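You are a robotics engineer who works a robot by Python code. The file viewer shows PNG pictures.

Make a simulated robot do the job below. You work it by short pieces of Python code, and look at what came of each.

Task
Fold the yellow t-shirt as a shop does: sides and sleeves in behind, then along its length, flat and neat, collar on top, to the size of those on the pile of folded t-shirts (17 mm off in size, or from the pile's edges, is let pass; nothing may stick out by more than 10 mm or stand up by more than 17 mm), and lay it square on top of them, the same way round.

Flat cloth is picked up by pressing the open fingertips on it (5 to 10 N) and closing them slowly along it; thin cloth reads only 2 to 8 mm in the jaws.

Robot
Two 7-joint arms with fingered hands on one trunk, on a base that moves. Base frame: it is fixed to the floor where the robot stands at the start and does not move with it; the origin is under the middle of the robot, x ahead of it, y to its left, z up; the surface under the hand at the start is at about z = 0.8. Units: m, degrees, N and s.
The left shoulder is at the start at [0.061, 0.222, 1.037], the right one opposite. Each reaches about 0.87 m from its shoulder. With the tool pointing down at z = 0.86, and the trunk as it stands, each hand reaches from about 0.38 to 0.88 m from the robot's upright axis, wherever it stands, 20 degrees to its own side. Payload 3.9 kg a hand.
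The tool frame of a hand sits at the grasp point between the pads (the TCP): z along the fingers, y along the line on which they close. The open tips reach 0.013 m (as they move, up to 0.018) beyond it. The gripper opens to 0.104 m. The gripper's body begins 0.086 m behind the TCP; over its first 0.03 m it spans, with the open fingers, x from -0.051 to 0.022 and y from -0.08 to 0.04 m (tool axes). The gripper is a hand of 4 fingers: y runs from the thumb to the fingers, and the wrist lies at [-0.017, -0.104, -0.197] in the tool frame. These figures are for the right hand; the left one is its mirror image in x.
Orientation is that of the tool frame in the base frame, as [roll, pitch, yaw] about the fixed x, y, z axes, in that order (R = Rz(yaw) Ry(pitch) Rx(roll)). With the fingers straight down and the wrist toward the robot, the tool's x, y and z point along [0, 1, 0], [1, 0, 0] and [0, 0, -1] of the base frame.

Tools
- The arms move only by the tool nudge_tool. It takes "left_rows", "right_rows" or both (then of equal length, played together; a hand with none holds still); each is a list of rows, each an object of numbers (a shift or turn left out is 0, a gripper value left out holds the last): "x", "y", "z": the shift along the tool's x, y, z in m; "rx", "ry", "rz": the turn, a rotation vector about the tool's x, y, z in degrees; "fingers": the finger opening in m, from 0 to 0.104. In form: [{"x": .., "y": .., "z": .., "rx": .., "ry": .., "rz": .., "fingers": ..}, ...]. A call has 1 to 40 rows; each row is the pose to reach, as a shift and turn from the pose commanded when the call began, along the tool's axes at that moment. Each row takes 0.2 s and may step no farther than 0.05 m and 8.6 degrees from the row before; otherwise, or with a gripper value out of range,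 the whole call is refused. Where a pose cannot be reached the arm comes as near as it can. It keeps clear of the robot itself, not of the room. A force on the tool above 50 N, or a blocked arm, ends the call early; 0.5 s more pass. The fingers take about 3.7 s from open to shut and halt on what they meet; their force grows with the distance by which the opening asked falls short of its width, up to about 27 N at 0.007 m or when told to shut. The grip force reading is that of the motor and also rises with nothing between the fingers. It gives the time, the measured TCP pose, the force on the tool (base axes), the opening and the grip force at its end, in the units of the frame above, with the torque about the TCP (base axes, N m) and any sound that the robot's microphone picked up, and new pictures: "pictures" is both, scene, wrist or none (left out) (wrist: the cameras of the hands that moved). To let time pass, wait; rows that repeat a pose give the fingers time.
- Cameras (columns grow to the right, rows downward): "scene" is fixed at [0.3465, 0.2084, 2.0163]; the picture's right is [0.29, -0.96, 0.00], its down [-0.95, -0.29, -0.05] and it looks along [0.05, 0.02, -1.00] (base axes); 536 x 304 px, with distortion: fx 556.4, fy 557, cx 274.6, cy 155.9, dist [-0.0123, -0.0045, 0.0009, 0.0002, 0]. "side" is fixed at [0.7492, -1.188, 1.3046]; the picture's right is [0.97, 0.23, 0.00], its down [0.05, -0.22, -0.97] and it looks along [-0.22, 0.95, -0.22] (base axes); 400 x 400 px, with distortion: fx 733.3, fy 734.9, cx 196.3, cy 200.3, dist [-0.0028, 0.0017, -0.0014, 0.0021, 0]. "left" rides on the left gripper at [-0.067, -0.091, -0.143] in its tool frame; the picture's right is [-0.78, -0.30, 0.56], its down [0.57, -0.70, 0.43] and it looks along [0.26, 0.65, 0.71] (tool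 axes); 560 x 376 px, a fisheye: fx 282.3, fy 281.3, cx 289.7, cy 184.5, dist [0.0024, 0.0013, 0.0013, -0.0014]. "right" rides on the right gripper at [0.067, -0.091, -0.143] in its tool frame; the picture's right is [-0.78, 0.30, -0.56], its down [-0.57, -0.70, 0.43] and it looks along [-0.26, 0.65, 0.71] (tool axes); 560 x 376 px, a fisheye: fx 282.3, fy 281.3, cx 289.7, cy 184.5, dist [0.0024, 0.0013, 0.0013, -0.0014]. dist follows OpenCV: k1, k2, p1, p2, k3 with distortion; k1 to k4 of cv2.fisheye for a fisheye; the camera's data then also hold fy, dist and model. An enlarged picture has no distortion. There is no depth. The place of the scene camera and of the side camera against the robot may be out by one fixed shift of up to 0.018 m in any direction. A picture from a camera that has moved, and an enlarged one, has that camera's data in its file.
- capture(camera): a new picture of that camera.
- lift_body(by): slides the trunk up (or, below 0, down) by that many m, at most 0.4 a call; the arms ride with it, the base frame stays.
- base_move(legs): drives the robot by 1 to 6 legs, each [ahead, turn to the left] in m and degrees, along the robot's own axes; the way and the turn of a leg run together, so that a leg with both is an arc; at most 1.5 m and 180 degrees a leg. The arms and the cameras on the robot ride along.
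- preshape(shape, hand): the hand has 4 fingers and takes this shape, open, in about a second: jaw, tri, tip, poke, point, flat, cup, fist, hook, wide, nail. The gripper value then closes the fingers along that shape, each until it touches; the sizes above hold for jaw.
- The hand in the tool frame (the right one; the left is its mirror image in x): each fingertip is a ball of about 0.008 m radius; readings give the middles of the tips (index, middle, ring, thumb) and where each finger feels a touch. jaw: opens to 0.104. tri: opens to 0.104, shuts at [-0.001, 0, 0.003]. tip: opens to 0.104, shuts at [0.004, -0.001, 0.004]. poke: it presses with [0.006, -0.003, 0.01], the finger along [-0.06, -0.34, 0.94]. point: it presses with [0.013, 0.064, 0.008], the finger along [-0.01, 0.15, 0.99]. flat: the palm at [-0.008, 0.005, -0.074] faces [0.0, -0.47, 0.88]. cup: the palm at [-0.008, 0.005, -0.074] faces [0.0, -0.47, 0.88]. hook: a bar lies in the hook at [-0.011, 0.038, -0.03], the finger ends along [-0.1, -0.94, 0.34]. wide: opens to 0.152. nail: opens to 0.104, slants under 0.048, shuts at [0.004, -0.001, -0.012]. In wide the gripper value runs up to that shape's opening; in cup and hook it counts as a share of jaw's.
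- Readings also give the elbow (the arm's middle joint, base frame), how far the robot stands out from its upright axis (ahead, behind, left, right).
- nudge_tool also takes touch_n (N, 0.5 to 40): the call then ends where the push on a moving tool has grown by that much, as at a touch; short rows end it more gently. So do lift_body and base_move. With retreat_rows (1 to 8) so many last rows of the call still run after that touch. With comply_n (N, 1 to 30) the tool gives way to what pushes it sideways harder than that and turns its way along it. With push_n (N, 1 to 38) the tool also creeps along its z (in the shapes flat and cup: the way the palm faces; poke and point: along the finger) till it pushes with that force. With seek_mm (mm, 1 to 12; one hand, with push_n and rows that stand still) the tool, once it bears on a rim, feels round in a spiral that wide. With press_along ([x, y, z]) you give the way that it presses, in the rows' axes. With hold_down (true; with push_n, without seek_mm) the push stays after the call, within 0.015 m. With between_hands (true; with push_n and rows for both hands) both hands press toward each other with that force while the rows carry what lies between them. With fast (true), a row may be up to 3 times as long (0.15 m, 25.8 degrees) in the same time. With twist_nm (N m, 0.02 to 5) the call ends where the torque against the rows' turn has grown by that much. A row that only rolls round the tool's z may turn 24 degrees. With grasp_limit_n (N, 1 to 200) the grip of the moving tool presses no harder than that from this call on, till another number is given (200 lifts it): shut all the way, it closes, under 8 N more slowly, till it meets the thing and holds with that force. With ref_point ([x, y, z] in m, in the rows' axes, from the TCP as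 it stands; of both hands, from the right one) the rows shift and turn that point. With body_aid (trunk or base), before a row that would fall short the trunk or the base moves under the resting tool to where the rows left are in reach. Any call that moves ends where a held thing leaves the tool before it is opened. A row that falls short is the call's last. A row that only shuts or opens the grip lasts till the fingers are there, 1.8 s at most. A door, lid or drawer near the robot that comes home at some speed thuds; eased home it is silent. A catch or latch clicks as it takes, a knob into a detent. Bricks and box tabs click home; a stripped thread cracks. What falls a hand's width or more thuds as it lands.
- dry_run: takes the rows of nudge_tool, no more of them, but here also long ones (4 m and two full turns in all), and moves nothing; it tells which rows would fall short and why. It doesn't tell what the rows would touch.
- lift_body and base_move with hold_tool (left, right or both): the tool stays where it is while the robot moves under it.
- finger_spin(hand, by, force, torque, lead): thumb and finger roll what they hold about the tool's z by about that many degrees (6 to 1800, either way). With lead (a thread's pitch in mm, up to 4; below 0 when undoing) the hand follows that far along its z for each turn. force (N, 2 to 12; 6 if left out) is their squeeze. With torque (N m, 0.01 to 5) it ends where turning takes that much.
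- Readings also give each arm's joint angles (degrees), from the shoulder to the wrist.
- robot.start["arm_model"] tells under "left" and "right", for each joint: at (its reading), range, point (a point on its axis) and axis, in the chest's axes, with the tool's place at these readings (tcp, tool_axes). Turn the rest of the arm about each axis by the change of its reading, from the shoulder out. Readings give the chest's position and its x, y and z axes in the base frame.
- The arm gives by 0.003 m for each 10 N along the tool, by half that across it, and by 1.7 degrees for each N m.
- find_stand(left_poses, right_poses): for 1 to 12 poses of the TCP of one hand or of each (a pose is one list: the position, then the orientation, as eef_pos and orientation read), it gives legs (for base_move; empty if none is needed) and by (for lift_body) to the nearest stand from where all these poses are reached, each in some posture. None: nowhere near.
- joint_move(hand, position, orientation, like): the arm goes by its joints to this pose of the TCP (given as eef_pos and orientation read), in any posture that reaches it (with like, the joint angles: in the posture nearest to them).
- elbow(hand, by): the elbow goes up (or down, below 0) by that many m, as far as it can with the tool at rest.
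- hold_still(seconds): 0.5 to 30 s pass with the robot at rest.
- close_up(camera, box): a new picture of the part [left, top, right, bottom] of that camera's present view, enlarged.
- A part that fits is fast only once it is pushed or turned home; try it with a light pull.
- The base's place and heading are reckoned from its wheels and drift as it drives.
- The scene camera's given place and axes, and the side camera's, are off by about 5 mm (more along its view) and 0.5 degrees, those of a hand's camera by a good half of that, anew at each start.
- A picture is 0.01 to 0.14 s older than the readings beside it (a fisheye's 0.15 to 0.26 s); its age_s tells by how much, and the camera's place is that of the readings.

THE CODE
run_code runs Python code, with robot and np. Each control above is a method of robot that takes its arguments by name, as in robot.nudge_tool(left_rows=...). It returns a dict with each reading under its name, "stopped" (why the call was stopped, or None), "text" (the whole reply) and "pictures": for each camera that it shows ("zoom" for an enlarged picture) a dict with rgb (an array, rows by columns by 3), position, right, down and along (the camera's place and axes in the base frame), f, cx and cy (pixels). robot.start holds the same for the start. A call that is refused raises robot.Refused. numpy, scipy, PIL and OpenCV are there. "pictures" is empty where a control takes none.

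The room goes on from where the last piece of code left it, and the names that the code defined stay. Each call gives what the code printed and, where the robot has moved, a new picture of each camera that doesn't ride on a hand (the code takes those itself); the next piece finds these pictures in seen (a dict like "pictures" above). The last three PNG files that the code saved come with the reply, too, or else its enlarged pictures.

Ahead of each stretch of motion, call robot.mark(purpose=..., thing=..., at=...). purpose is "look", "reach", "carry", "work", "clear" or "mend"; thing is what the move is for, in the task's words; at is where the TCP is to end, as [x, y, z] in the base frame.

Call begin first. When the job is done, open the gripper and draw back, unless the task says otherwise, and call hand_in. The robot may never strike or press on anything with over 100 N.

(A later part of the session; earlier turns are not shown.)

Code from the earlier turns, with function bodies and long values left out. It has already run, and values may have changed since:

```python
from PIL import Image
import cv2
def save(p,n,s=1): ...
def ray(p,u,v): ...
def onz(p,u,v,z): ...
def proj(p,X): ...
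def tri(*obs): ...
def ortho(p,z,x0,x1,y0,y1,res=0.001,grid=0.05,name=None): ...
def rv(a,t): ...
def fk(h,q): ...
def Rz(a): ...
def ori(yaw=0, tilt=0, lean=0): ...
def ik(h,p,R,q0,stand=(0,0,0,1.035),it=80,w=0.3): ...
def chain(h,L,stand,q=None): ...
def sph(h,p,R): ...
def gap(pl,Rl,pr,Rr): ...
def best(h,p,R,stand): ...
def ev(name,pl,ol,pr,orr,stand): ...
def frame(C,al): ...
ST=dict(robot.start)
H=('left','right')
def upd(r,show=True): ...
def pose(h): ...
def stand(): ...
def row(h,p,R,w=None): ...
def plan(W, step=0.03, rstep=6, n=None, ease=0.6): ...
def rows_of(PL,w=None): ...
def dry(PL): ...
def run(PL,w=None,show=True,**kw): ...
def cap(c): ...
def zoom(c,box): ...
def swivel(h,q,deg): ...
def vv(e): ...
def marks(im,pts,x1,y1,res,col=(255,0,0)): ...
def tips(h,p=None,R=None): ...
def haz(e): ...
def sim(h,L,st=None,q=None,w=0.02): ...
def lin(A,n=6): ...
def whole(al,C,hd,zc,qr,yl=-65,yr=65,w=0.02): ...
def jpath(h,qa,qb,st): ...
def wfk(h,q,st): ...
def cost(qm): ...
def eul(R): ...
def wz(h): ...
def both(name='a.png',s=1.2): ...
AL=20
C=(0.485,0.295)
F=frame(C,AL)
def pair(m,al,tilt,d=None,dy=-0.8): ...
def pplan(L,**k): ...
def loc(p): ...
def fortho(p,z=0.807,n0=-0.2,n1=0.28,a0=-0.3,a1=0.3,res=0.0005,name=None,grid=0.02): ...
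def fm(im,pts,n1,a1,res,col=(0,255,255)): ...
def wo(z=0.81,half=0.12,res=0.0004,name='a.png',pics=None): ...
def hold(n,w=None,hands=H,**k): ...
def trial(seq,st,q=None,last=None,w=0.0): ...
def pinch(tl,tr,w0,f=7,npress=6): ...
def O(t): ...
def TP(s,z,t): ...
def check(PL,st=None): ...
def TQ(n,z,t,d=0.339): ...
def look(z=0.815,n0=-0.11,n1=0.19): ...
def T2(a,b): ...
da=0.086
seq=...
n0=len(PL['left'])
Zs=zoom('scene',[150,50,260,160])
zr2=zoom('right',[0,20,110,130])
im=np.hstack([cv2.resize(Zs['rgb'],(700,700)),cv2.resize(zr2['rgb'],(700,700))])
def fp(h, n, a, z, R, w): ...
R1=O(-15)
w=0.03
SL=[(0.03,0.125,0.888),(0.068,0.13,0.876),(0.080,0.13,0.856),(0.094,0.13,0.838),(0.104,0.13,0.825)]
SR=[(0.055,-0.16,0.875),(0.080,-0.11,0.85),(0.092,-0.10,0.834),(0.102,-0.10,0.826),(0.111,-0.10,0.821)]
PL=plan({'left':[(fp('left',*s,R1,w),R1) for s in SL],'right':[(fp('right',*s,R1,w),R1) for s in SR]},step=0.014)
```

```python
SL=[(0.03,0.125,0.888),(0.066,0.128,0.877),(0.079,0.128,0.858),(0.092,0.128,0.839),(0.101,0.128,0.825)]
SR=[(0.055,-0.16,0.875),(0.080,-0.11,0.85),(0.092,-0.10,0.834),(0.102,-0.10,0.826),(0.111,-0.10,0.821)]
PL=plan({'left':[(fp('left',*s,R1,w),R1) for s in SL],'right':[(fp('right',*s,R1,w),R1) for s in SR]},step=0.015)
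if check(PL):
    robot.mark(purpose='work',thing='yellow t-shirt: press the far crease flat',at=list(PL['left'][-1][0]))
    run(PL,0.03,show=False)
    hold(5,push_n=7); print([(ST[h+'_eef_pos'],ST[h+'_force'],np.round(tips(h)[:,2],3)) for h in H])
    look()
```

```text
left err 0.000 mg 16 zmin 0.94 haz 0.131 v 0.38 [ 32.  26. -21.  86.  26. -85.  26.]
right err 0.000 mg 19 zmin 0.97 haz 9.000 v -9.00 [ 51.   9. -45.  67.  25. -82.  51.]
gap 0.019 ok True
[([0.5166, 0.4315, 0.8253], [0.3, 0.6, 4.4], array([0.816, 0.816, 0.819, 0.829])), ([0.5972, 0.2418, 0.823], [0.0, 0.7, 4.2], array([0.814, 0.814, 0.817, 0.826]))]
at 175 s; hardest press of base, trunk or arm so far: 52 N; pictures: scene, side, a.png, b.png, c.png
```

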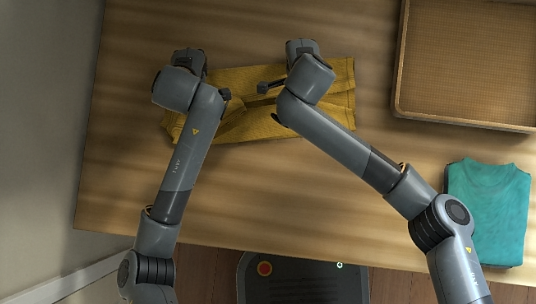

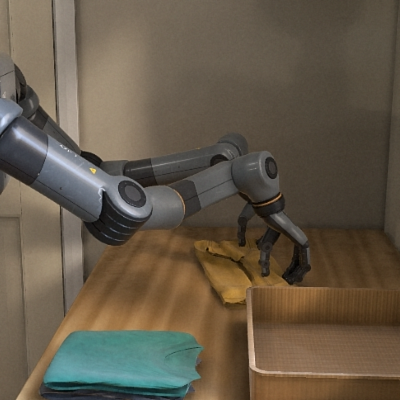

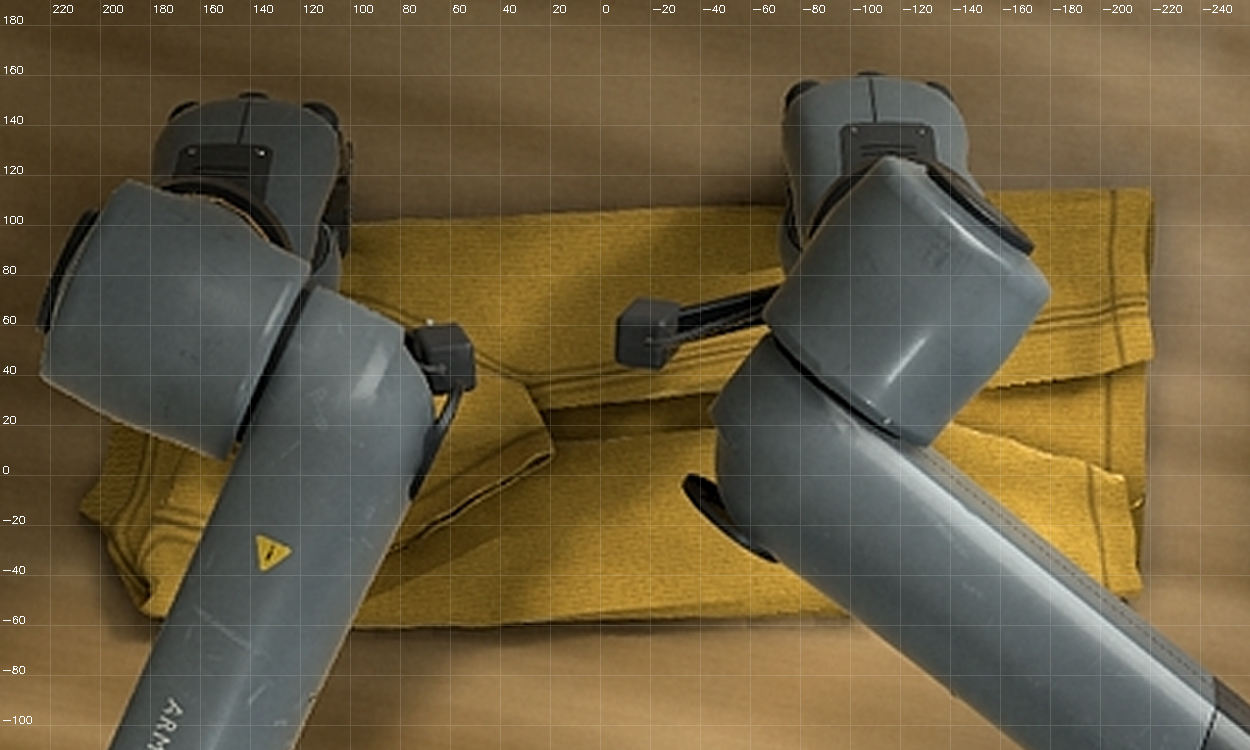

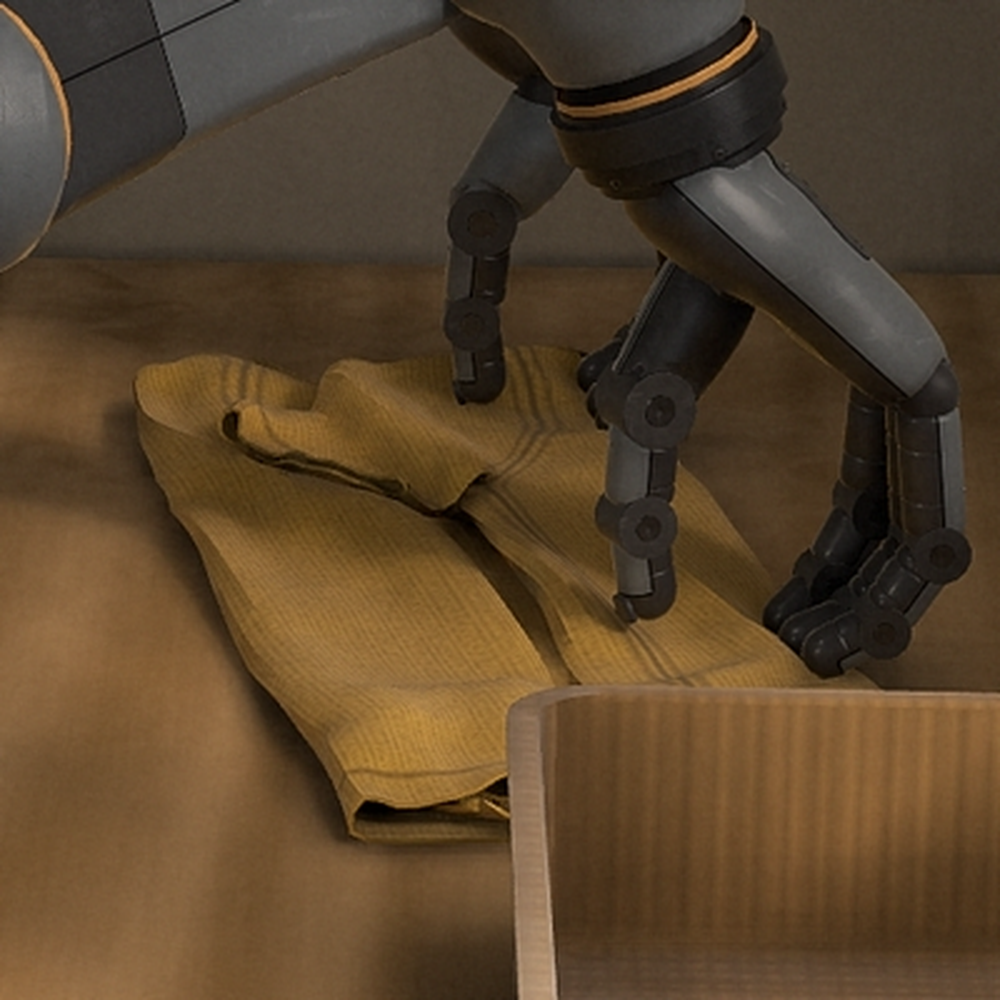

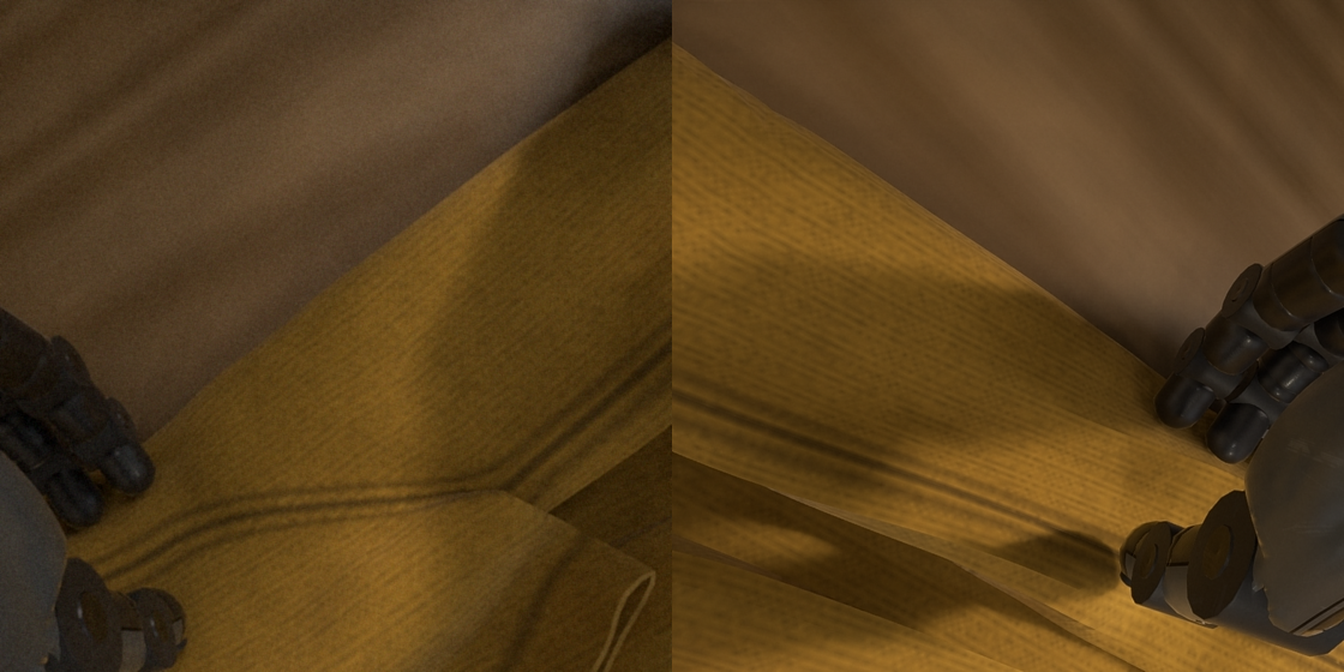

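```python
pl,_=pose('left'); pr,_=pose('right')
PL=plan({'left':[(pl+[0,0,0.022],R1),(F(0.045,0.105,0.872),O(-8)),(F(0.02,0.10,0.878),O(-3))],'right':[(pr+[0,0,0.022],R1),(F(0.06,-0.13,0.875),O(-6)),(F(0.02,-0.18,0.885),ori(35,0))]},step=0.022)
if check(PL):
    robot.mark(purpose='reach',thing='yellow t-shirt: the pleat in the sleeve',at=list(PL['left'][-1][0]))
    run(PL,show=False); look()
```

```text
left err 0.000 mg 27 zmin 0.95 haz 0.136 v 0.37 [ 17.  28. -20. 112.  16. -85.  32.]
right err 0.000 mg 29 zmin 0.99 haz 9.000 v -9.00 [ 31.  35. -43. 112.  23. -78.  44.]
gap 0.019 ok True
at 177 s; hardest press of base, trunk or arm so far: 52 N; pictures: scene, side, a.png, b.png, c.png
```

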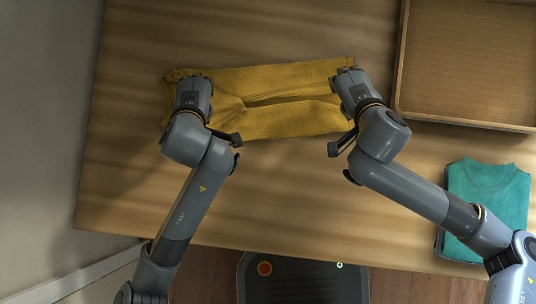

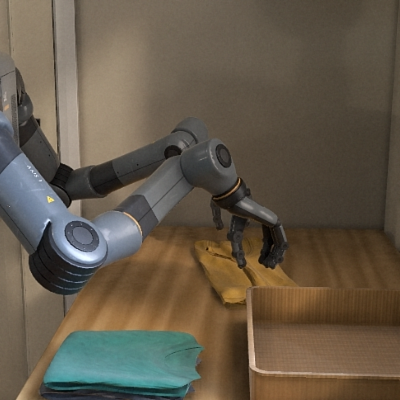

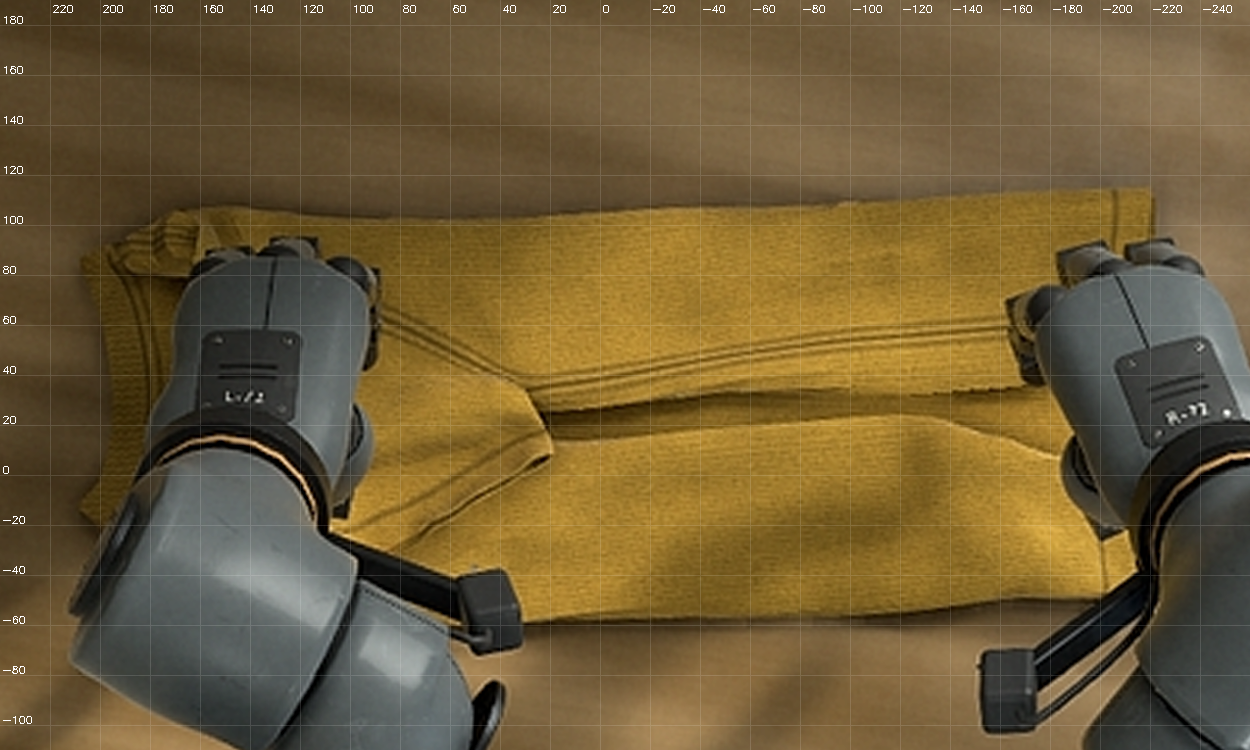

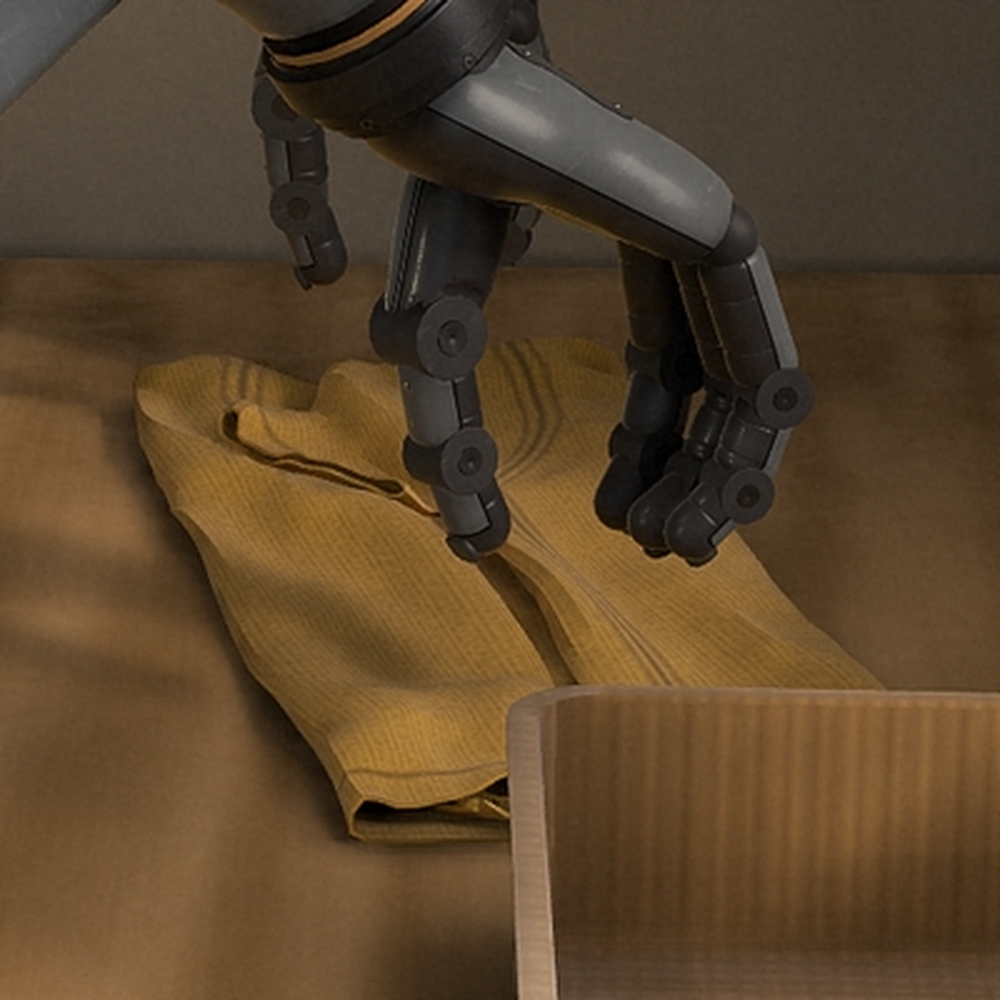

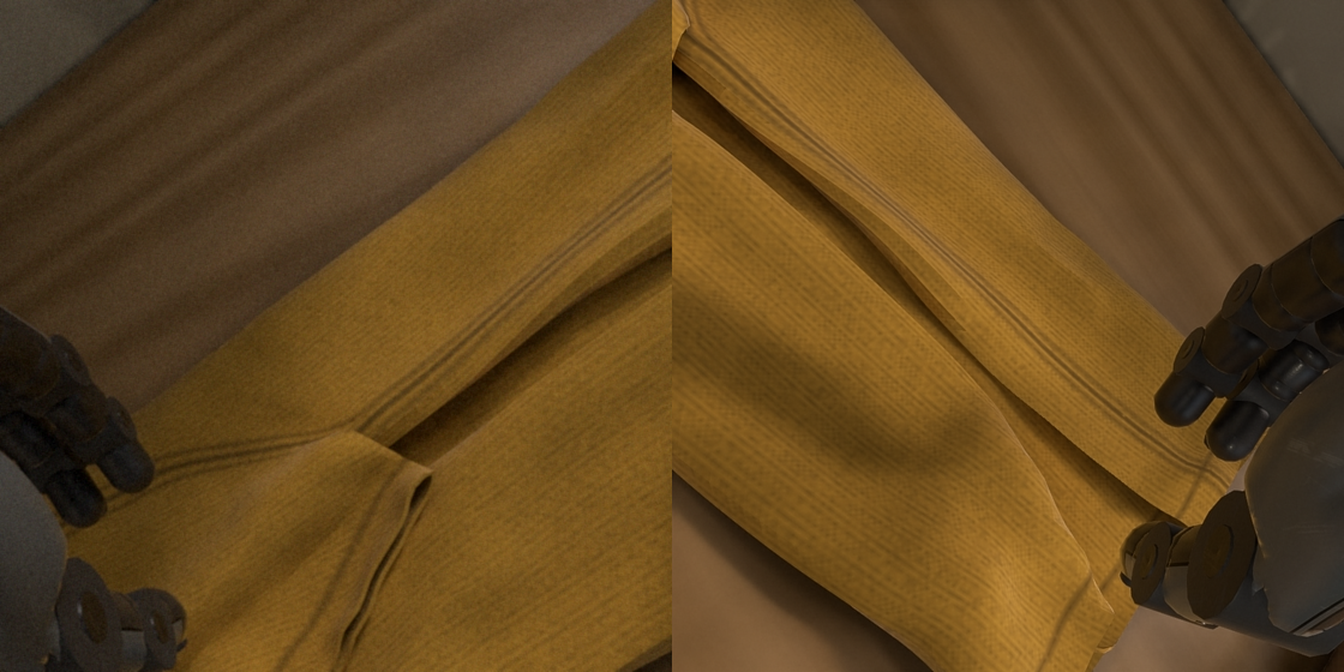

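```python
side0=zoom('side',[185,230,275,290])
R2=ori(AL,0,-5)
PL=plan({'left':[(F(0.045,0.124,0.868),R2),(F(0.050,0.13,0.85),R2),(F(0.054,0.13,0.826),R2)]},n=9)
if check(PL):
    robot.mark(purpose='work',thing='yellow t-shirt: press shoulder and sleeve flat',at=list(F(0.054,0.13,0.82)))
    run(PL,0.064,show=False)
    hold(14,hands=['left'],push_n=9); print([(ST[h+'_eef_pos'],ST[h+'_force'],ST[h+'_width'],np.round(tips(h)[:,2],3)) for h in H])
    look()
```

```text
left err 0.000 mg 31 zmin 0.94 haz 0.132 v 0.38 [ 15.  27. -17. 102.  20. -70.  27.]
gap 0.126 ok True
[([0.4914, 0.4349, 0.8191], [-1.7, 1.6, 8.2], 0.0638, array([0.817, 0.815, 0.816, 0.815])), ([0.5648, 0.1322, 0.8839], [0.3, 0.1, -0.6], 0.0301, array([0.879, 0.88 , 0.884, 0.881]))]
at 182 s; hardest press of base, trunk or arm so far: 52 N; pictures: scene, side, a.png, b.png, c.png
```

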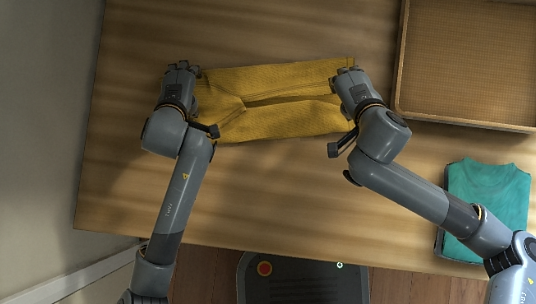

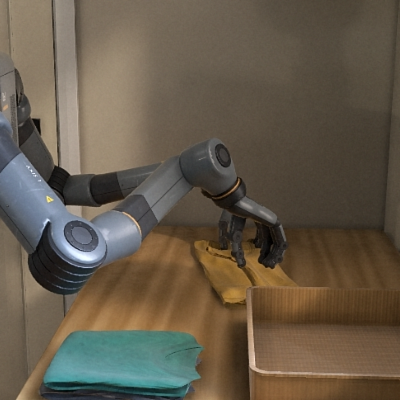

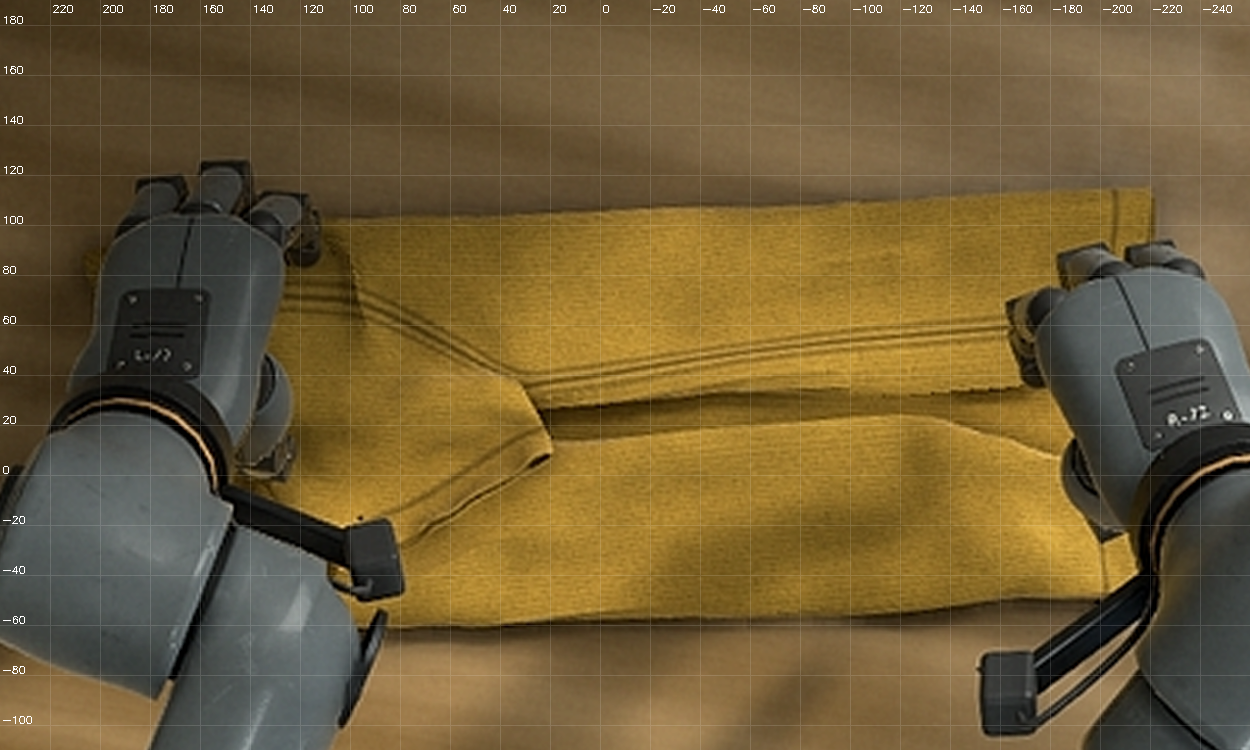

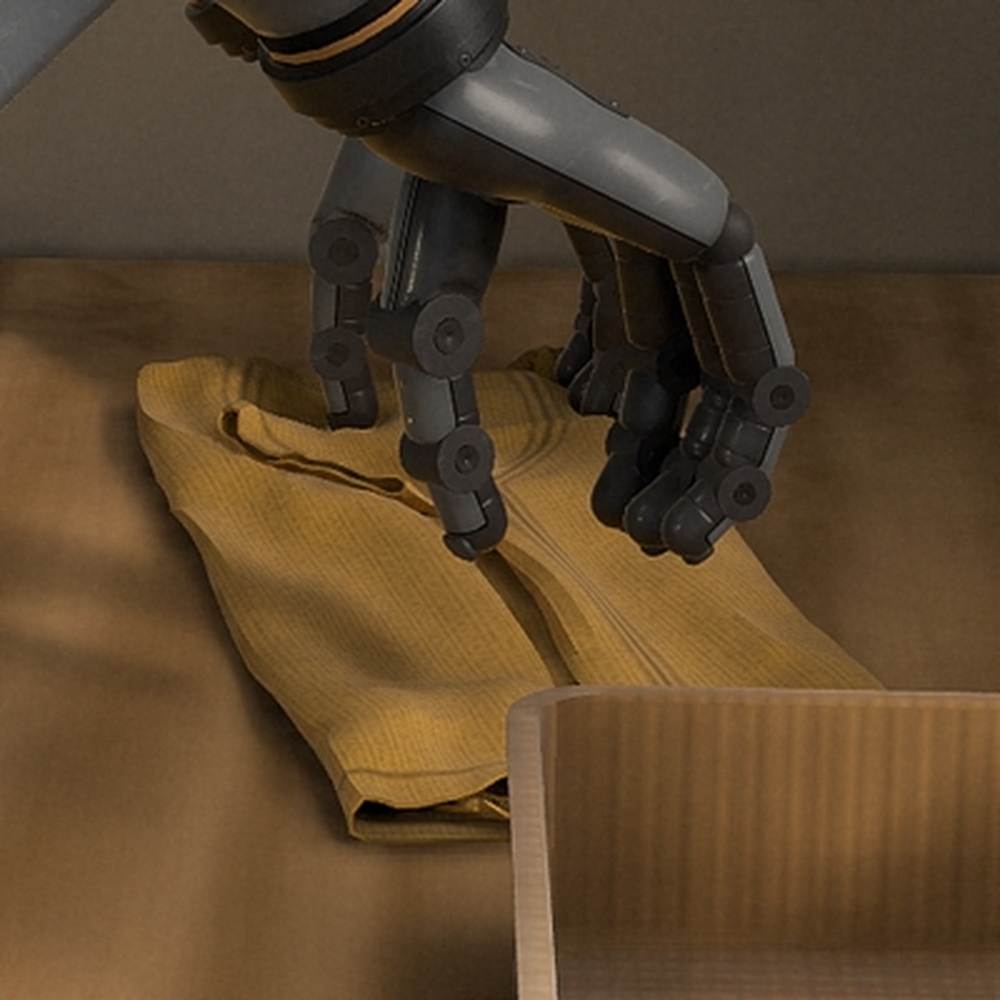

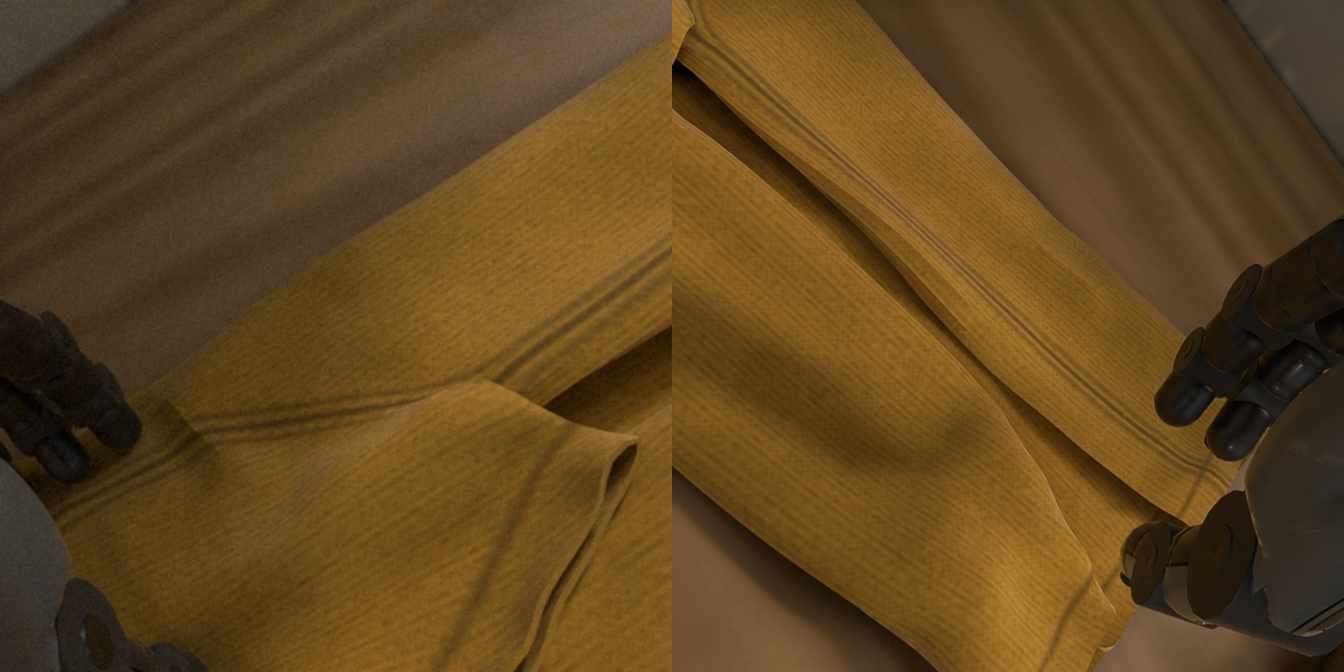

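```python
C0,AL0=C,AL
C=tuple(frame(C0,AL0)(0.0245,0,0)[:2]); AL=22.3; F=frame(C,AL); print(C)
def hp(da,z,t,yl,yr,dl=0.056,dr=-0.056):
    # tilt t: tool z leans toward the hem side (-a), about the n axis
    Rt=rv(Rz(AL)@[1.,0,0],np.radians(-t))
    return (F(dl,da,z),Rt@ori(AL-yl)),(F(dr,da,z),Rt@ori(AL+yr))
print(hp(0,0,30,90,90)[0][1][:,2])
for st in [stand(),(0.05,0.02,20.3,1.185),(0.05,0.02,20.3,1.13)]:
  for yl,yr in [(90,90),(90,70),(75,75),(70,60)]:
    print('--',st,yl,yr)
    seq=[('above',*hp(-0.2,0.88,0,yl,yr)),('hem',*hp(-0.2,0.817,0,yl,yr)),('mid',*hp(0.0,0.98,0,yl,yr)),('end',*hp(0.16,0.86,20,yl,yr))]
    trial(seq,st)
```

```text
(np.float64(0.5080224692092548), np.float64(0.30337949351147886))
[ 0.1897 -0.4626 -0.866 ]
-- (-0.0, 0.0022, 20.3, 1.1852) 90 90
above l err  0 mg 31 zmin 0.95 haz 0.142 v 0.37 q[ 63   8 -38  53  72 -73 -48] | r err  0 mg 30 zmin 1.00 q[ 40  49 -40 104  89 -73 -45] gap 0.024
hem l err  0 mg 26 zmin 1.07 haz 0.351 v 0.25 q[ 63   3 -40  42  73 -67 -56] | r err  0 mg 41 zmin 1.04 q[ 37  46 -44  99  86 -68 -50] gap 0.024
mid l err  0 mg 23 zmin 1.05 haz 0.217 v 0.38 q[ 54  33 -24  79  82 -92 -48] | r err  0 mg 40 zmin 1.04 q[ 61  26 -48  97  80 -75 -21] gap 0.024
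end l err  0 mg 21 zmin 1.05 haz 0.158 v 0.56 q[ 46  37 -11  49  96 -94 -87] | r err  3 mg  0 zmin 1.09 q[ 88 -23 -71  23  88 -67 -33] gap 0.024
-- (-0.0, 0.0022, 20.3, 1.1852) 90 70
above l err  0 mg 31 zmin 0.95 haz 0.142 v 0.37 q[ 63   8 -38  53  72 -73 -48] | r err  0 mg 28 zmin 1.00 q[ 34  51 -39 113  75 -65 -21] gap 0.019
hem l err  0 mg 26 zmin 1.07 haz 0.351 v 0.25 q[ 63   3 -40  42  73 -67 -56] | r err  0 mg 32 zmin 1.03 q[ 31  48 -43 107  71 -59 -25] gap 0.019
mid l err  0 mg 23 zmin 1.05 haz 0.217 v 0.38 q[ 54  33 -24  79  82 -92 -48] | r err  0 mg 34 zmin 1.03 q[ 57  27 -49 105  63 -74   3] gap 0.019
end l err  0 mg 21 zmin 1.05 haz 0.158 v 0.56 q[ 46  37 -11  49  96 -94 -87] | r err  0 mg 10 zmin 1.07 q[ 76 -13 -68  48  59 -68   1] gap 0.019
-- (-0.0, 0.0022, 20.3, 1.1852) 75 75
above l err  0 mg 32 zmin 0.94 haz 0.146 v 0.37 q[ 56   9 -39  65  60 -69 -28] | r err  0 mg 29 zmin 1.00 q[ 36  51 -40 111  79 -66 -27] gap 0.013
hem l err  0 mg 30 zmin 1.03 haz 0.325 v 0.26 q[ 54   7 -41  57  60 -62 -34] | r err  0 mg 34 zmin 1.03 q[ 33  48 -44 105  75 -61 -32] gap 0.013
mid l err  0 mg 28 zmin 1.03 haz 0.198 v 0.39 q[ 49  33 -22  87  73 -87 -33] | r err  0 mg 35 zmin 1.03 q[ 58  27 -48 103  68 -73  -3] gap 0.013
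end l err  0 mg 29 zmin 1.02 haz 0.131 v 0.56 q[ 36  37  -6  63  92 -86 -69] | r err  0 mg  9 zmin 1.07 q[ 78 -14 -67  45  64 -68  -6] gap 0.013
-- (-0.0, 0.0022, 20.3, 1.1852) 70 60
above l err  0 mg 33 zmin 0.94 haz 0.148 v 0.36 q[ 55  10 -39  68  55 -68 -22] | r err  0 mg 27 zmin 1.00 q[ 31  51 -39 116  65 -63  -8] gap 0.009
hem l err  0 mg 30 zmin 1.02 haz 0.320 v 0.27 q[ 52   7 -41  60  55 -61 -27] | r err  0 mg 29 zmin 1.02 q[ 28  48 -43 110  61 -57 -12] gap 0.009
mid l err  0 mg 29 zmin 1.02 haz 0.194 v 0.39 q[ 47  33 -22  90  70 -86 -27] | r err  0 mg 31 zmin 1.02 q[ 54  26 -49 107  54 -76  14] gap 0.009
end l err  0 mg 31 zmin 1.01 haz 0.124 v 0.56 q[ 34  37  -5  67  90 -83 -64] | r err  0 mg 10 zmin 1.06 q[ 74 -13 -69  52  50 -70  14] gap 0.009
-- (0.05, 0.02, 20.3, 1.185) 90 90
above l err  0 mg 32 zmin 0.93 haz 0.140 v 0.38 q[ 53  13 -40  76  67 -75 -37] | r err  0 mg 19 zmin 0.99 q[ 34  55 -40 117  88 -70 -39] gap 0.024
hem l err  0 mg 34 zmin 1.02 haz 0.331 v 0.29 q[ 50  11 -43  69  66 -69 -43] | r err  0 mg 28 zmin 1.04 q[ 31  52 -44 112  83 -65 -44] gap 0.024
mid l err  0 mg 23 zmin 1.02 haz 0.212 v 0.41 q[ 45  37 -22  96  83 -92 -41] | r err  0 mg 29 zmin 1.04 q[ 57  29 -49 109  77 -75 -13] gap 0.024
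end l err  0 mg 22 zmin 1.01 haz 0.136 v 0.56 q[ 30  41  -7  72  99 -93 -78] | r err  0 mg 12 zmin 1.08 q[ 76 -11 -68  56  70 -72 -15] gap 0.024
-- (0.05, 0.02, 20.3, 1.185) 90 70
above l err  0 mg 32 zmin 0.93 haz 0.140 v 0.38 q[ 53  13 -40  76  67 -75 -37] | r err  0 mg 18 zmin 0.99 q[ 28  57 -39 124  72 -63 -15] gap 0.019
hem l err  0 mg 34 zmin 1.02 haz 0.331 v 0.29 q[ 50  11 -43  69  66 -69 -43] | r err  0 mg 21 zmin 1.03 q[ 24  53 -44 119  66 -57 -20] gap 0.019
mid l err  0 mg 23 zmin 1.02 haz 0.212 v 0.41 q[ 45  37 -22  96  83 -92 -41] | r err  0 mg 22 zmin 1.02 q[ 52  29 -50 116  59 -76  10] gap 0.019
end l err  0 mg 22 zmin 1.01 haz 0.136 v 0.56 q[ 30  41  -7  72  99 -93 -78] | r err  0 mg 14 zmin 1.05 q[ 71  -9 -70  66  53 -73  12] gap 0.019
-- (0.05, 0.02, 20.3, 1.185) 75 75
above l err  0 mg 32 zmin 0.93 haz 0.144 v 0.38 q[ 47  13 -40  83  55 -72 -20] | r err  0 mg 18 zmin 0.99 q[ 29  57 -39 123  76 -64 -22] gap 0.013
hem l err  0 mg 35 zmin 1.00 haz 0.312 v 0.30 q[ 44  12 -43  77  54 -65 -24] | r err  0 mg 22 zmin 1.03 q[ 26  53 -44 117  71 -59 -26] gap 0.013
mid l err  0 mg 26 zmin 1.00 haz 0.196 v 0.41 q[ 40  36 -20 103  73 -89 -26] | r err  0 mg 24 zmin 1.03 q[ 54  29 -50 115  64 -75   4] gap 0.013
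end l err  0 mg 28 zmin 0.99 haz 0.114 v 0.56 q[ 23  39  -2  81  93 -86 -63] | r err  0 mg 14 zmin 1.06 q[ 72  -9 -70  64  57 -72   5] gap 0.013
-- (0.05, 0.02, 20.3, 1.185) 70 60
above l err  0 mg 32 zmin 0.93 haz 0.145 v 0.38 q[ 46  13 -40  85  50 -72 -14] | r err  0 mg 16 zmin 0.99 q[ 24  56 -39 127  61 -62  -3] gap 0.009
hem l err  0 mg 34 zmin 0.99 haz 0.308 v 0.30 q[ 43  11 -43  79  49 -64 -18] | r err  0 mg 18 zmin 1.02 q[ 21  53 -44 121  56 -56  -6] gap 0.009
mid l err  0 mg 27 zmin 0.99 haz 0.193 v 0.41 q[ 39  36 -20 105  69 -88 -21] | r err  0 mg 20 zmin 1.01 q[ 50  27 -50 118  50 -80  20] gap 0.009
end l err  0 mg 29 zmin 0.99 haz 0.109 v 0.56 q[ 21  39   0  84  91 -83 -58] | r err  0 mg 14 zmin 1.04 q[ 68  -9 -71  68  44 -76  23] gap 0.009
-- (0.05, 0.02, 20.3, 1.13) 90 90
above l err  0 mg 27 zmin 0.89 haz 0.168 v 0.39 q[ 56  14 -37  79  68 -81 -33] | r err  0 mg 15 zmin 0.95 q[ 34  52 -31 119  89 -79 -35] gap 0.024
hem l err  0 mg 35 zmin 0.97 haz 0.334 v 0.30 q[ 52  12 -39  75  66 -75 -38] | r err  0 mg 25 zmin 0.98 q[ 30  50 -36 116  83 -74 -40] gap 0.024
mid l err  0 mg 16 zmin 0.97 haz 0.231 v 0.41 q[ 50  35 -18  95  84 -99 -37] | r err  0 mg 26 zmin 0.98 q[ 60  27 -43 109  79 -82 -11] gap 0.024
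end l err  0 mg 17 zmin 0.96 haz 0.143 v 0.56 q[ 31  41  -1  78  97 -98 -71] | r err  0 mg 15 zmin 1.03 q[ 79  -8 -64  61  72 -78 -12] gap 0.024
-- (0.05, 0.02, 20.3, 1.13) 90 70
above l err  0 mg 27 zmin 0.89 haz 0.168 v 0.39 q[ 56  14 -37  79  68 -81 -33] | r err  0 mg 14 zmin 0.95 q[ 28  54 -30 127  74 -73 -13] gap 0.019
hem l err  0 mg 35 zmin 0.97 haz 0.334 v 0.30 q[ 52  12 -39  75  66 -75 -38] | r err  0 mg 17 zmin 0.97 q[ 23  51 -35 123  68 -67 -18] gap 0.019
mid l err  0 mg 16 zmin 0.97 haz 0.231 v 0.41 q[ 50  35 -18  95  84 -99 -37] | r err  0 mg 19 zmin 0.97 q[ 57  27 -44 116  63 -83  11] gap 0.019
end l err  0 mg 17 zmin 0.96 haz 0.143 v 0.56 q[ 31  41  -1  78  97 -98 -71] | r err  0 mg 16 zmin 1.02 q[ 75  -7 -66  70  56 -79  13] gap 0.019
-- (0.05, 0.02, 20.3, 1.13) 75 75
above l err  0 mg 27 zmin 0.89 haz 0.172 v 0.39 q[ 51  14 -37  86  56 -78 -17] | r err  0 mg 15 zmin 0.95 q[ 29  53 -30 125  78 -74 -19] gap 0.013
hem l err  0 mg 36 zmin 0.95 haz 0.319 v 0.30 q[ 47  13 -40  82  54 -72 -20] | r err  0 mg 19 zmin 0.97 q[ 25  51 -35 122  73 -68 -24] gap 0.013
mid l err  0 mg 20 zmin 0.95 haz 0.218 v 0.41 q[ 45  35 -16 103  74 -95 -23] | r err  0 mg 21 zmin 0.97 q[ 57  27 -44 115  67 -82   6] gap 0.013
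end l err  0 mg 22 zmin 0.94 haz 0.134 v 0.56 q[ 25  38   4  87  91 -91 -57] | r err  0 mg 16 zmin 1.02 q[ 76  -7 -66  69  60 -78   7] gap 0.013
-- (0.05, 0.02, 20.3, 1.13) 70 60
above l err  0 mg 27 zmin 0.88 haz 0.173 v 0.38 q[ 49  13 -37  88  52 -78 -11] | r err  0 mg 13 zmin 0.95 q[ 25  53 -30 130  65 -72  -2] gap 0.009
hem l err  0 mg 36 zmin 0.95 haz 0.316 v 0.30 q[ 45  13 -40  84  50 -71 -14] | r err  0 mg 14 zmin 0.96 q[ 21  51 -35 126  59 -66  -6] gap 0.009
mid l err  0 mg 20 zmin 0.95 haz 0.216 v 0.41 q[ 44  34 -16 105  71 -95 -18] | r err  0 mg 16 zmin 0.96 q[ 55  25 -45 118  55 -86  22] gap 0.009
end l err  0 mg 22 zmin 0.93 haz 0.134 v 0.56 q[ 23  37   5  89  89 -89 -52] | r err  0 mg 16 zmin 1.01 q[ 74  -7 -67  72  48 -81  24] gap 0.009
at 182 s; hardest press of base, trunk or arm so far: 52 N; pictures: none, as the robot has not moved
```

```python
G=frame((0.327,-0.254),10)
def gp(dn,z,t,d=0.112,al=10,yr=180,yl=0):
    Rt=rv(Rz(al)@[0,1.,0],np.radians(-t))
    return (G(dn,d/2,z),Rt@ori(al+yl)),(G(dn,-d/2,z),Rt@ori(al+yr))
print(gp(0,0,30)[0][1][:,2])
def arc(st,L,T):
    x,y,h,z=st; h0=np.radians(h); h1=np.radians(h+T)
    if abs(T)<1e-6: return (x+L*np.cos(h0),y+L*np.sin(h0),h,z)
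    r=L/(h1-h0); return (x+r*(np.sin(h1)-np.sin(h0)),y-r*(np.cos(h1)-np.cos(h0)),h+T,z)
def ride(t,s0,s1):
    p,R=t; Rr=Rz(s1[2]-s0[2]); return (Rr@(p-np.array([s0[0],s0[1],s0[3]]))+np.array([s1[0],s1[1],s1[3]]),Rr@R)
st0=stand()
seq=[('above',*hp(-0.2,0.88,0,90,90)),('hem',*hp(-0.2,0.817,0,90,90)),('up',*hp(-0.2,0.99,0,90,90)),('mid',*hp(-0.08,0.99,0,90,90)),('end',*hp(0.09,0.86,25,90,90)),('foldend',*hp(-0.075,0.82,0,90,90)),('lift',*hp(0.0,1.08,0,90,90))]
q,last=trial(seq,st0)
for L,T in [(-0.2,-45),(-0.15,-55),(-0.25,-40),(-0.2,-30),(-0.12,-40)]:
    s1=arc(st0,L,T); print('--',L,T,np.round(s1,3))
    l2={h:ride(last[h],st0,s1) for h in H}
    m0=(l2['left'][0]+l2['right'][0])/2; m1=G(0.2,0,1.08); al0=AL-90+T
    seq2=[]
    for f in (0.25,0.5,0.75,1):
        al=al0+(10-al0)*f; m=m0+(m1-m0)*f; a=Rz(al)@[0,1,0]
        seq2.append(('rot',(m+a*0.056,ori(al)),(m-a*0.056,ori(al+180))))
    seq2+=[('half',*gp(0.1,0.97,15)),('down',*gp(0.01,0.875,30))]
    trial(seq2,s1,q,l2)
```

```text
[ 0.4924  0.0868 -0.866 ]
above l err  0 mg 31 zmin 0.95 haz 0.142 v 0.37 q[ 63   8 -38  53  72 -73 -48] | r err  0 mg 30 zmin 1.00 q[ 40  49 -40 104  89 -73 -45] gap 0.024
hem l err  0 mg 26 zmin 1.07 haz 0.351 v 0.25 q[ 63   3 -40  42  73 -67 -56] | r err  0 mg 41 zmin 1.04 q[ 37  46 -44  99  86 -68 -50] gap 0.024
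up l err  0 mg 29 zmin 1.07 haz 0.347 v 0.26 q[ 70  11 -34  61  74 -82 -40] | r err  0 mg 34 zmin 1.05 q[ 48  52 -34 108  97 -81 -37] gap 0.024
mid l err  0 mg 26 zmin 1.08 haz 0.267 v 0.34 q[ 59  25 -28  75  78 -89 -43] | r err  0 mg 35 zmin 1.09 q[ 57  38 -43 104  87 -77 -26] gap 0.024
end l err  0 mg 25 zmin 1.03 haz 0.176 v 0.51 q[ 43  32 -10  56  97 -90 -82] | r err  0 mg 19 zmin 1.09 q[ 76  -4 -68  55  74 -76 -21] gap 0.024
foldend l err  0 mg 29 zmin 1.02 haz 0.182 v 0.47 q[ 50  19 -33  63  73 -76 -57] | r err  0 mg 28 zmin 1.04 q[ 49  34 -57  94  80 -61 -36] gap 0.024
lift l err  0 mg 15 zmin 1.04 haz 0.236 v 0.38 q[  63   33  -20   77   84 -100  -43] | r err  0 mg 36 zmin 1.06 q[ 73  30 -45  96  91 -79 -17] gap 0.024
-- -0.2 -45 [ -0.195   0.01  -24.7     1.185]
rot l err  0 mg 17 zmin 1.10 haz 0.438 v 0.13 q[ 59  36 -20  84  71 -90 -17] | r err  0 mg 18 zmin 1.16 q[ 82  20 -42  63 105 -97 -61] gap 0.024
rot l err  0 mg 26 zmin 1.09 haz 0.429 v 0.13 q[ 56  37 -24  90  52 -87  13] | r err 46 mg  0 zmin 1.20 q[ 100    3  -36   15   91 -115 -110] gap 0.024
rot l err  0 mg 21 zmin 1.09 haz 0.430 v 0.13 q[ 59  33 -30  88  34 -94  43] | r err127 mg  0 zmin 1.25 q[ 102    3  -50   15   90 -115 -139] gap 0.024
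rot l err  0 mg 10 zmin 1.10 haz 0.455 v 0.10 q[  67   25  -36   75   22 -105   69] | r err174 mg  0 zmin 1.25 q[ 105    1  -69   15   90 -115 -172] gap 0.024
half l err  0 mg  8 zmin 1.03 haz 0.441 v 0.10 q[  49   24  -52   97    1 -107   87] | r err155 mg  0 zmin 1.20 q[  95   -1  -74   15   90 -109 -172] gap 0.024
down l err  0 mg  5 zmin 0.98 haz 0.423 v 0.10 q[  41   18  -73   94  -20 -110  103] | r err391 mg  0 zmin 1.18 q[ 121  -23  -69    2   97  -95 -172] gap 0.024
-- -0.15 -55 [ -0.143   0.02  -34.7     1.185]
rot l err  0 mg 17 zmin 1.09 haz 0.525 v 0.07 q[ 54  39 -17  91  71 -91 -14] | r err  0 mg 18 zmin 1.16 q[ 83  18 -43  64 105 -97 -61] gap 0.024
rot l err  0 mg 25 zmin 1.08 haz 0.497 v 0.10 q[ 48  43 -19 101  52 -90  18] | r err 42 mg  0 zmin 1.20 q[  98    0  -35   22   91 -115 -107] gap 0.024
rot l err  0 mg 14 zmin 1.07 haz 0.495 v 0.10 q[  48   42  -23  104   34 -101   49] | r err117 mg  0 zmin 1.24 q[ 102   -1  -50   22   91 -115 -140] gap 0.024
rot l err 11 mg  0 zmin 1.07 haz 0.505 v 0.09 q[  55   37  -31   97   24 -115   77] | r err173 mg  0 zmin 1.25 q[ 106   -4  -69   22   91 -115 -166] gap 0.024
half l err 14 mg  0 zmin 1.05 haz 0.499 v 0.09 q[  48   41  -58  114   11 -115  102] | r err154 mg  0 zmin 1.20 q[  96   -4  -74   24   91 -109 -169] gap 0.024
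down l err 53 mg  0 zmin 0.98 haz 0.481 v 0.09 q[  37   25  -74  104  -19 -115  109] | r err 30 mg  0 zmin 1.15 q[  75   29  -76   85   83  -89 -155] gap 0.024
-- -0.25 -40 [ -0.245   0.001 -19.7     1.185]
rot l err  0 mg 17 zmin 1.11 haz 0.386 v 0.15 q[ 62  34 -21  79  71 -89 -20] | r err  0 mg 17 zmin 1.16 q[ 83  20 -42  60 104 -98 -62] gap 0.024
rot l err  0 mg 27 zmin 1.11 haz 0.385 v 0.15 q[ 62  33 -26  80  53 -84   9] | r err 57 mg  0 zmin 1.20 q[  92   11  -36   32   92 -115 -102] gap 0.024
rot l err  0 mg 28 zmin 1.11 haz 0.394 v 0.14 q[ 66  28 -33  74  35 -87  38] | r err141 mg  0 zmin 1.22 q[  95   13  -49   32   92 -115 -131] gap 0.024
rot l err  0 mg 23 zmin 1.12 haz 0.431 v 0.10 q[ 78  17 -39  52  25 -92  64] | r err197 mg  0 zmin 1.24 q[ 100   14  -68   32   91 -115 -164] gap 0.024
half l err  0 mg 18 zmin 1.04 haz 0.418 v 0.10 q[ 54  19 -52  84   2 -97  83] | r err175 mg  0 zmin 1.21 q[  92   12  -74   32   91 -108 -166] gap 0.024
down l err  0 mg 15 zmin 0.99 haz 0.394 v 0.11 q[  44   15  -71   85  -19 -100  100] | r err 57 mg  0 zmin 1.16 q[  76   34  -76   72   87  -88 -158] gap 0.024
-- -0.2 -30 [-0.197 -0.016 -9.7    1.185]
rot l err  0 mg 17 zmin 1.11 haz 0.352 v 0.20 q[ 62  32 -23  82  70 -89 -18] | r err  0 mg 18 zmin 1.15 q[ 78  28 -41  73 105 -97 -57] gap 0.024
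rot l err  0 mg 27 zmin 1.11 haz 0.355 v 0.19 q[ 63  29 -29  84  52 -85  12] | r err 31 mg  0 zmin 1.18 q[  94   13  -37   25   94 -115 -105] gap 0.024
rot l err  0 mg 26 zmin 1.11 haz 0.376 v 0.17 q[ 68  21 -37  78  35 -89  41] | r err102 mg  0 zmin 1.23 q[  95   17  -50   25   91 -115 -135] gap 0.024
rot l err  0 mg 20 zmin 1.12 haz 0.423 v 0.12 q[ 79   8 -43  57  26 -95  66] | r err137 mg  0 zmin 1.25 q[  99   18  -69   25   91 -115 -165] gap 0.024
half l err  0 mg 16 zmin 1.04 haz 0.421 v 0.10 q[ 57  11 -59  85   3 -99  85] | r err116 mg  0 zmin 1.19 q[  84   29  -69   47   93 -112 -164] gap 0.024
down l err  0 mg 12 zmin 0.99 haz 0.400 v 0.11 q[  48    8  -79   86  -18 -103  102] | r err  0 mg  7 zmin 1.15 q[  63   57  -68  101   84  -88 -145] gap 0.024
-- -0.12 -40 [ -0.118   0.002 -19.7     1.185]
rot l err  0 mg 17 zmin 1.10 haz 0.459 v 0.15 q[ 57  35 -21  89  70 -90 -14] | r err  0 mg 18 zmin 1.15 q[ 78  26 -41  74 105 -97 -56] gap 0.024
rot l err  0 mg 25 zmin 1.08 haz 0.450 v 0.15 q[ 55  35 -25  98  51 -89  18] | r err 25 mg  0 zmin 1.18 q[  98    8  -46   21  104 -115 -107] gap 0.024
rot l err  0 mg 16 zmin 1.08 haz 0.453 v 0.15 q[ 57  31 -32  99  33 -99  49] | r err100 mg  0 zmin 1.23 q[  96   11  -48   28   92 -115 -134] gap 0.024
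rot l err  0 mg  1 zmin 1.08 haz 0.481 v 0.11 q[  64   21  -39   89   22 -114   75] | r err119 mg  0 zmin 1.24 q[ 100   11  -67   28   91 -115 -165] gap 0.024
half l err  1 mg  0 zmin 1.02 haz 0.477 v 0.09 q[  50   19  -60  105    0 -115   92] | r err 97 mg  0 zmin 1.21 q[  87   33  -76   69  102 -108 -156] gap 0.024
down l err  8 mg  0 zmin 0.96 haz 0.447 v 0.09 q[  37   10  -78   95  -27 -115  101] | r err  0 mg 12 zmin 1.18 q[  72   57  -80  111   87  -83 -142] gap 0.024
at 182 s; hardest press of base, trunk or arm so far: 52 N; pictures: none, as the robot has not moved
```

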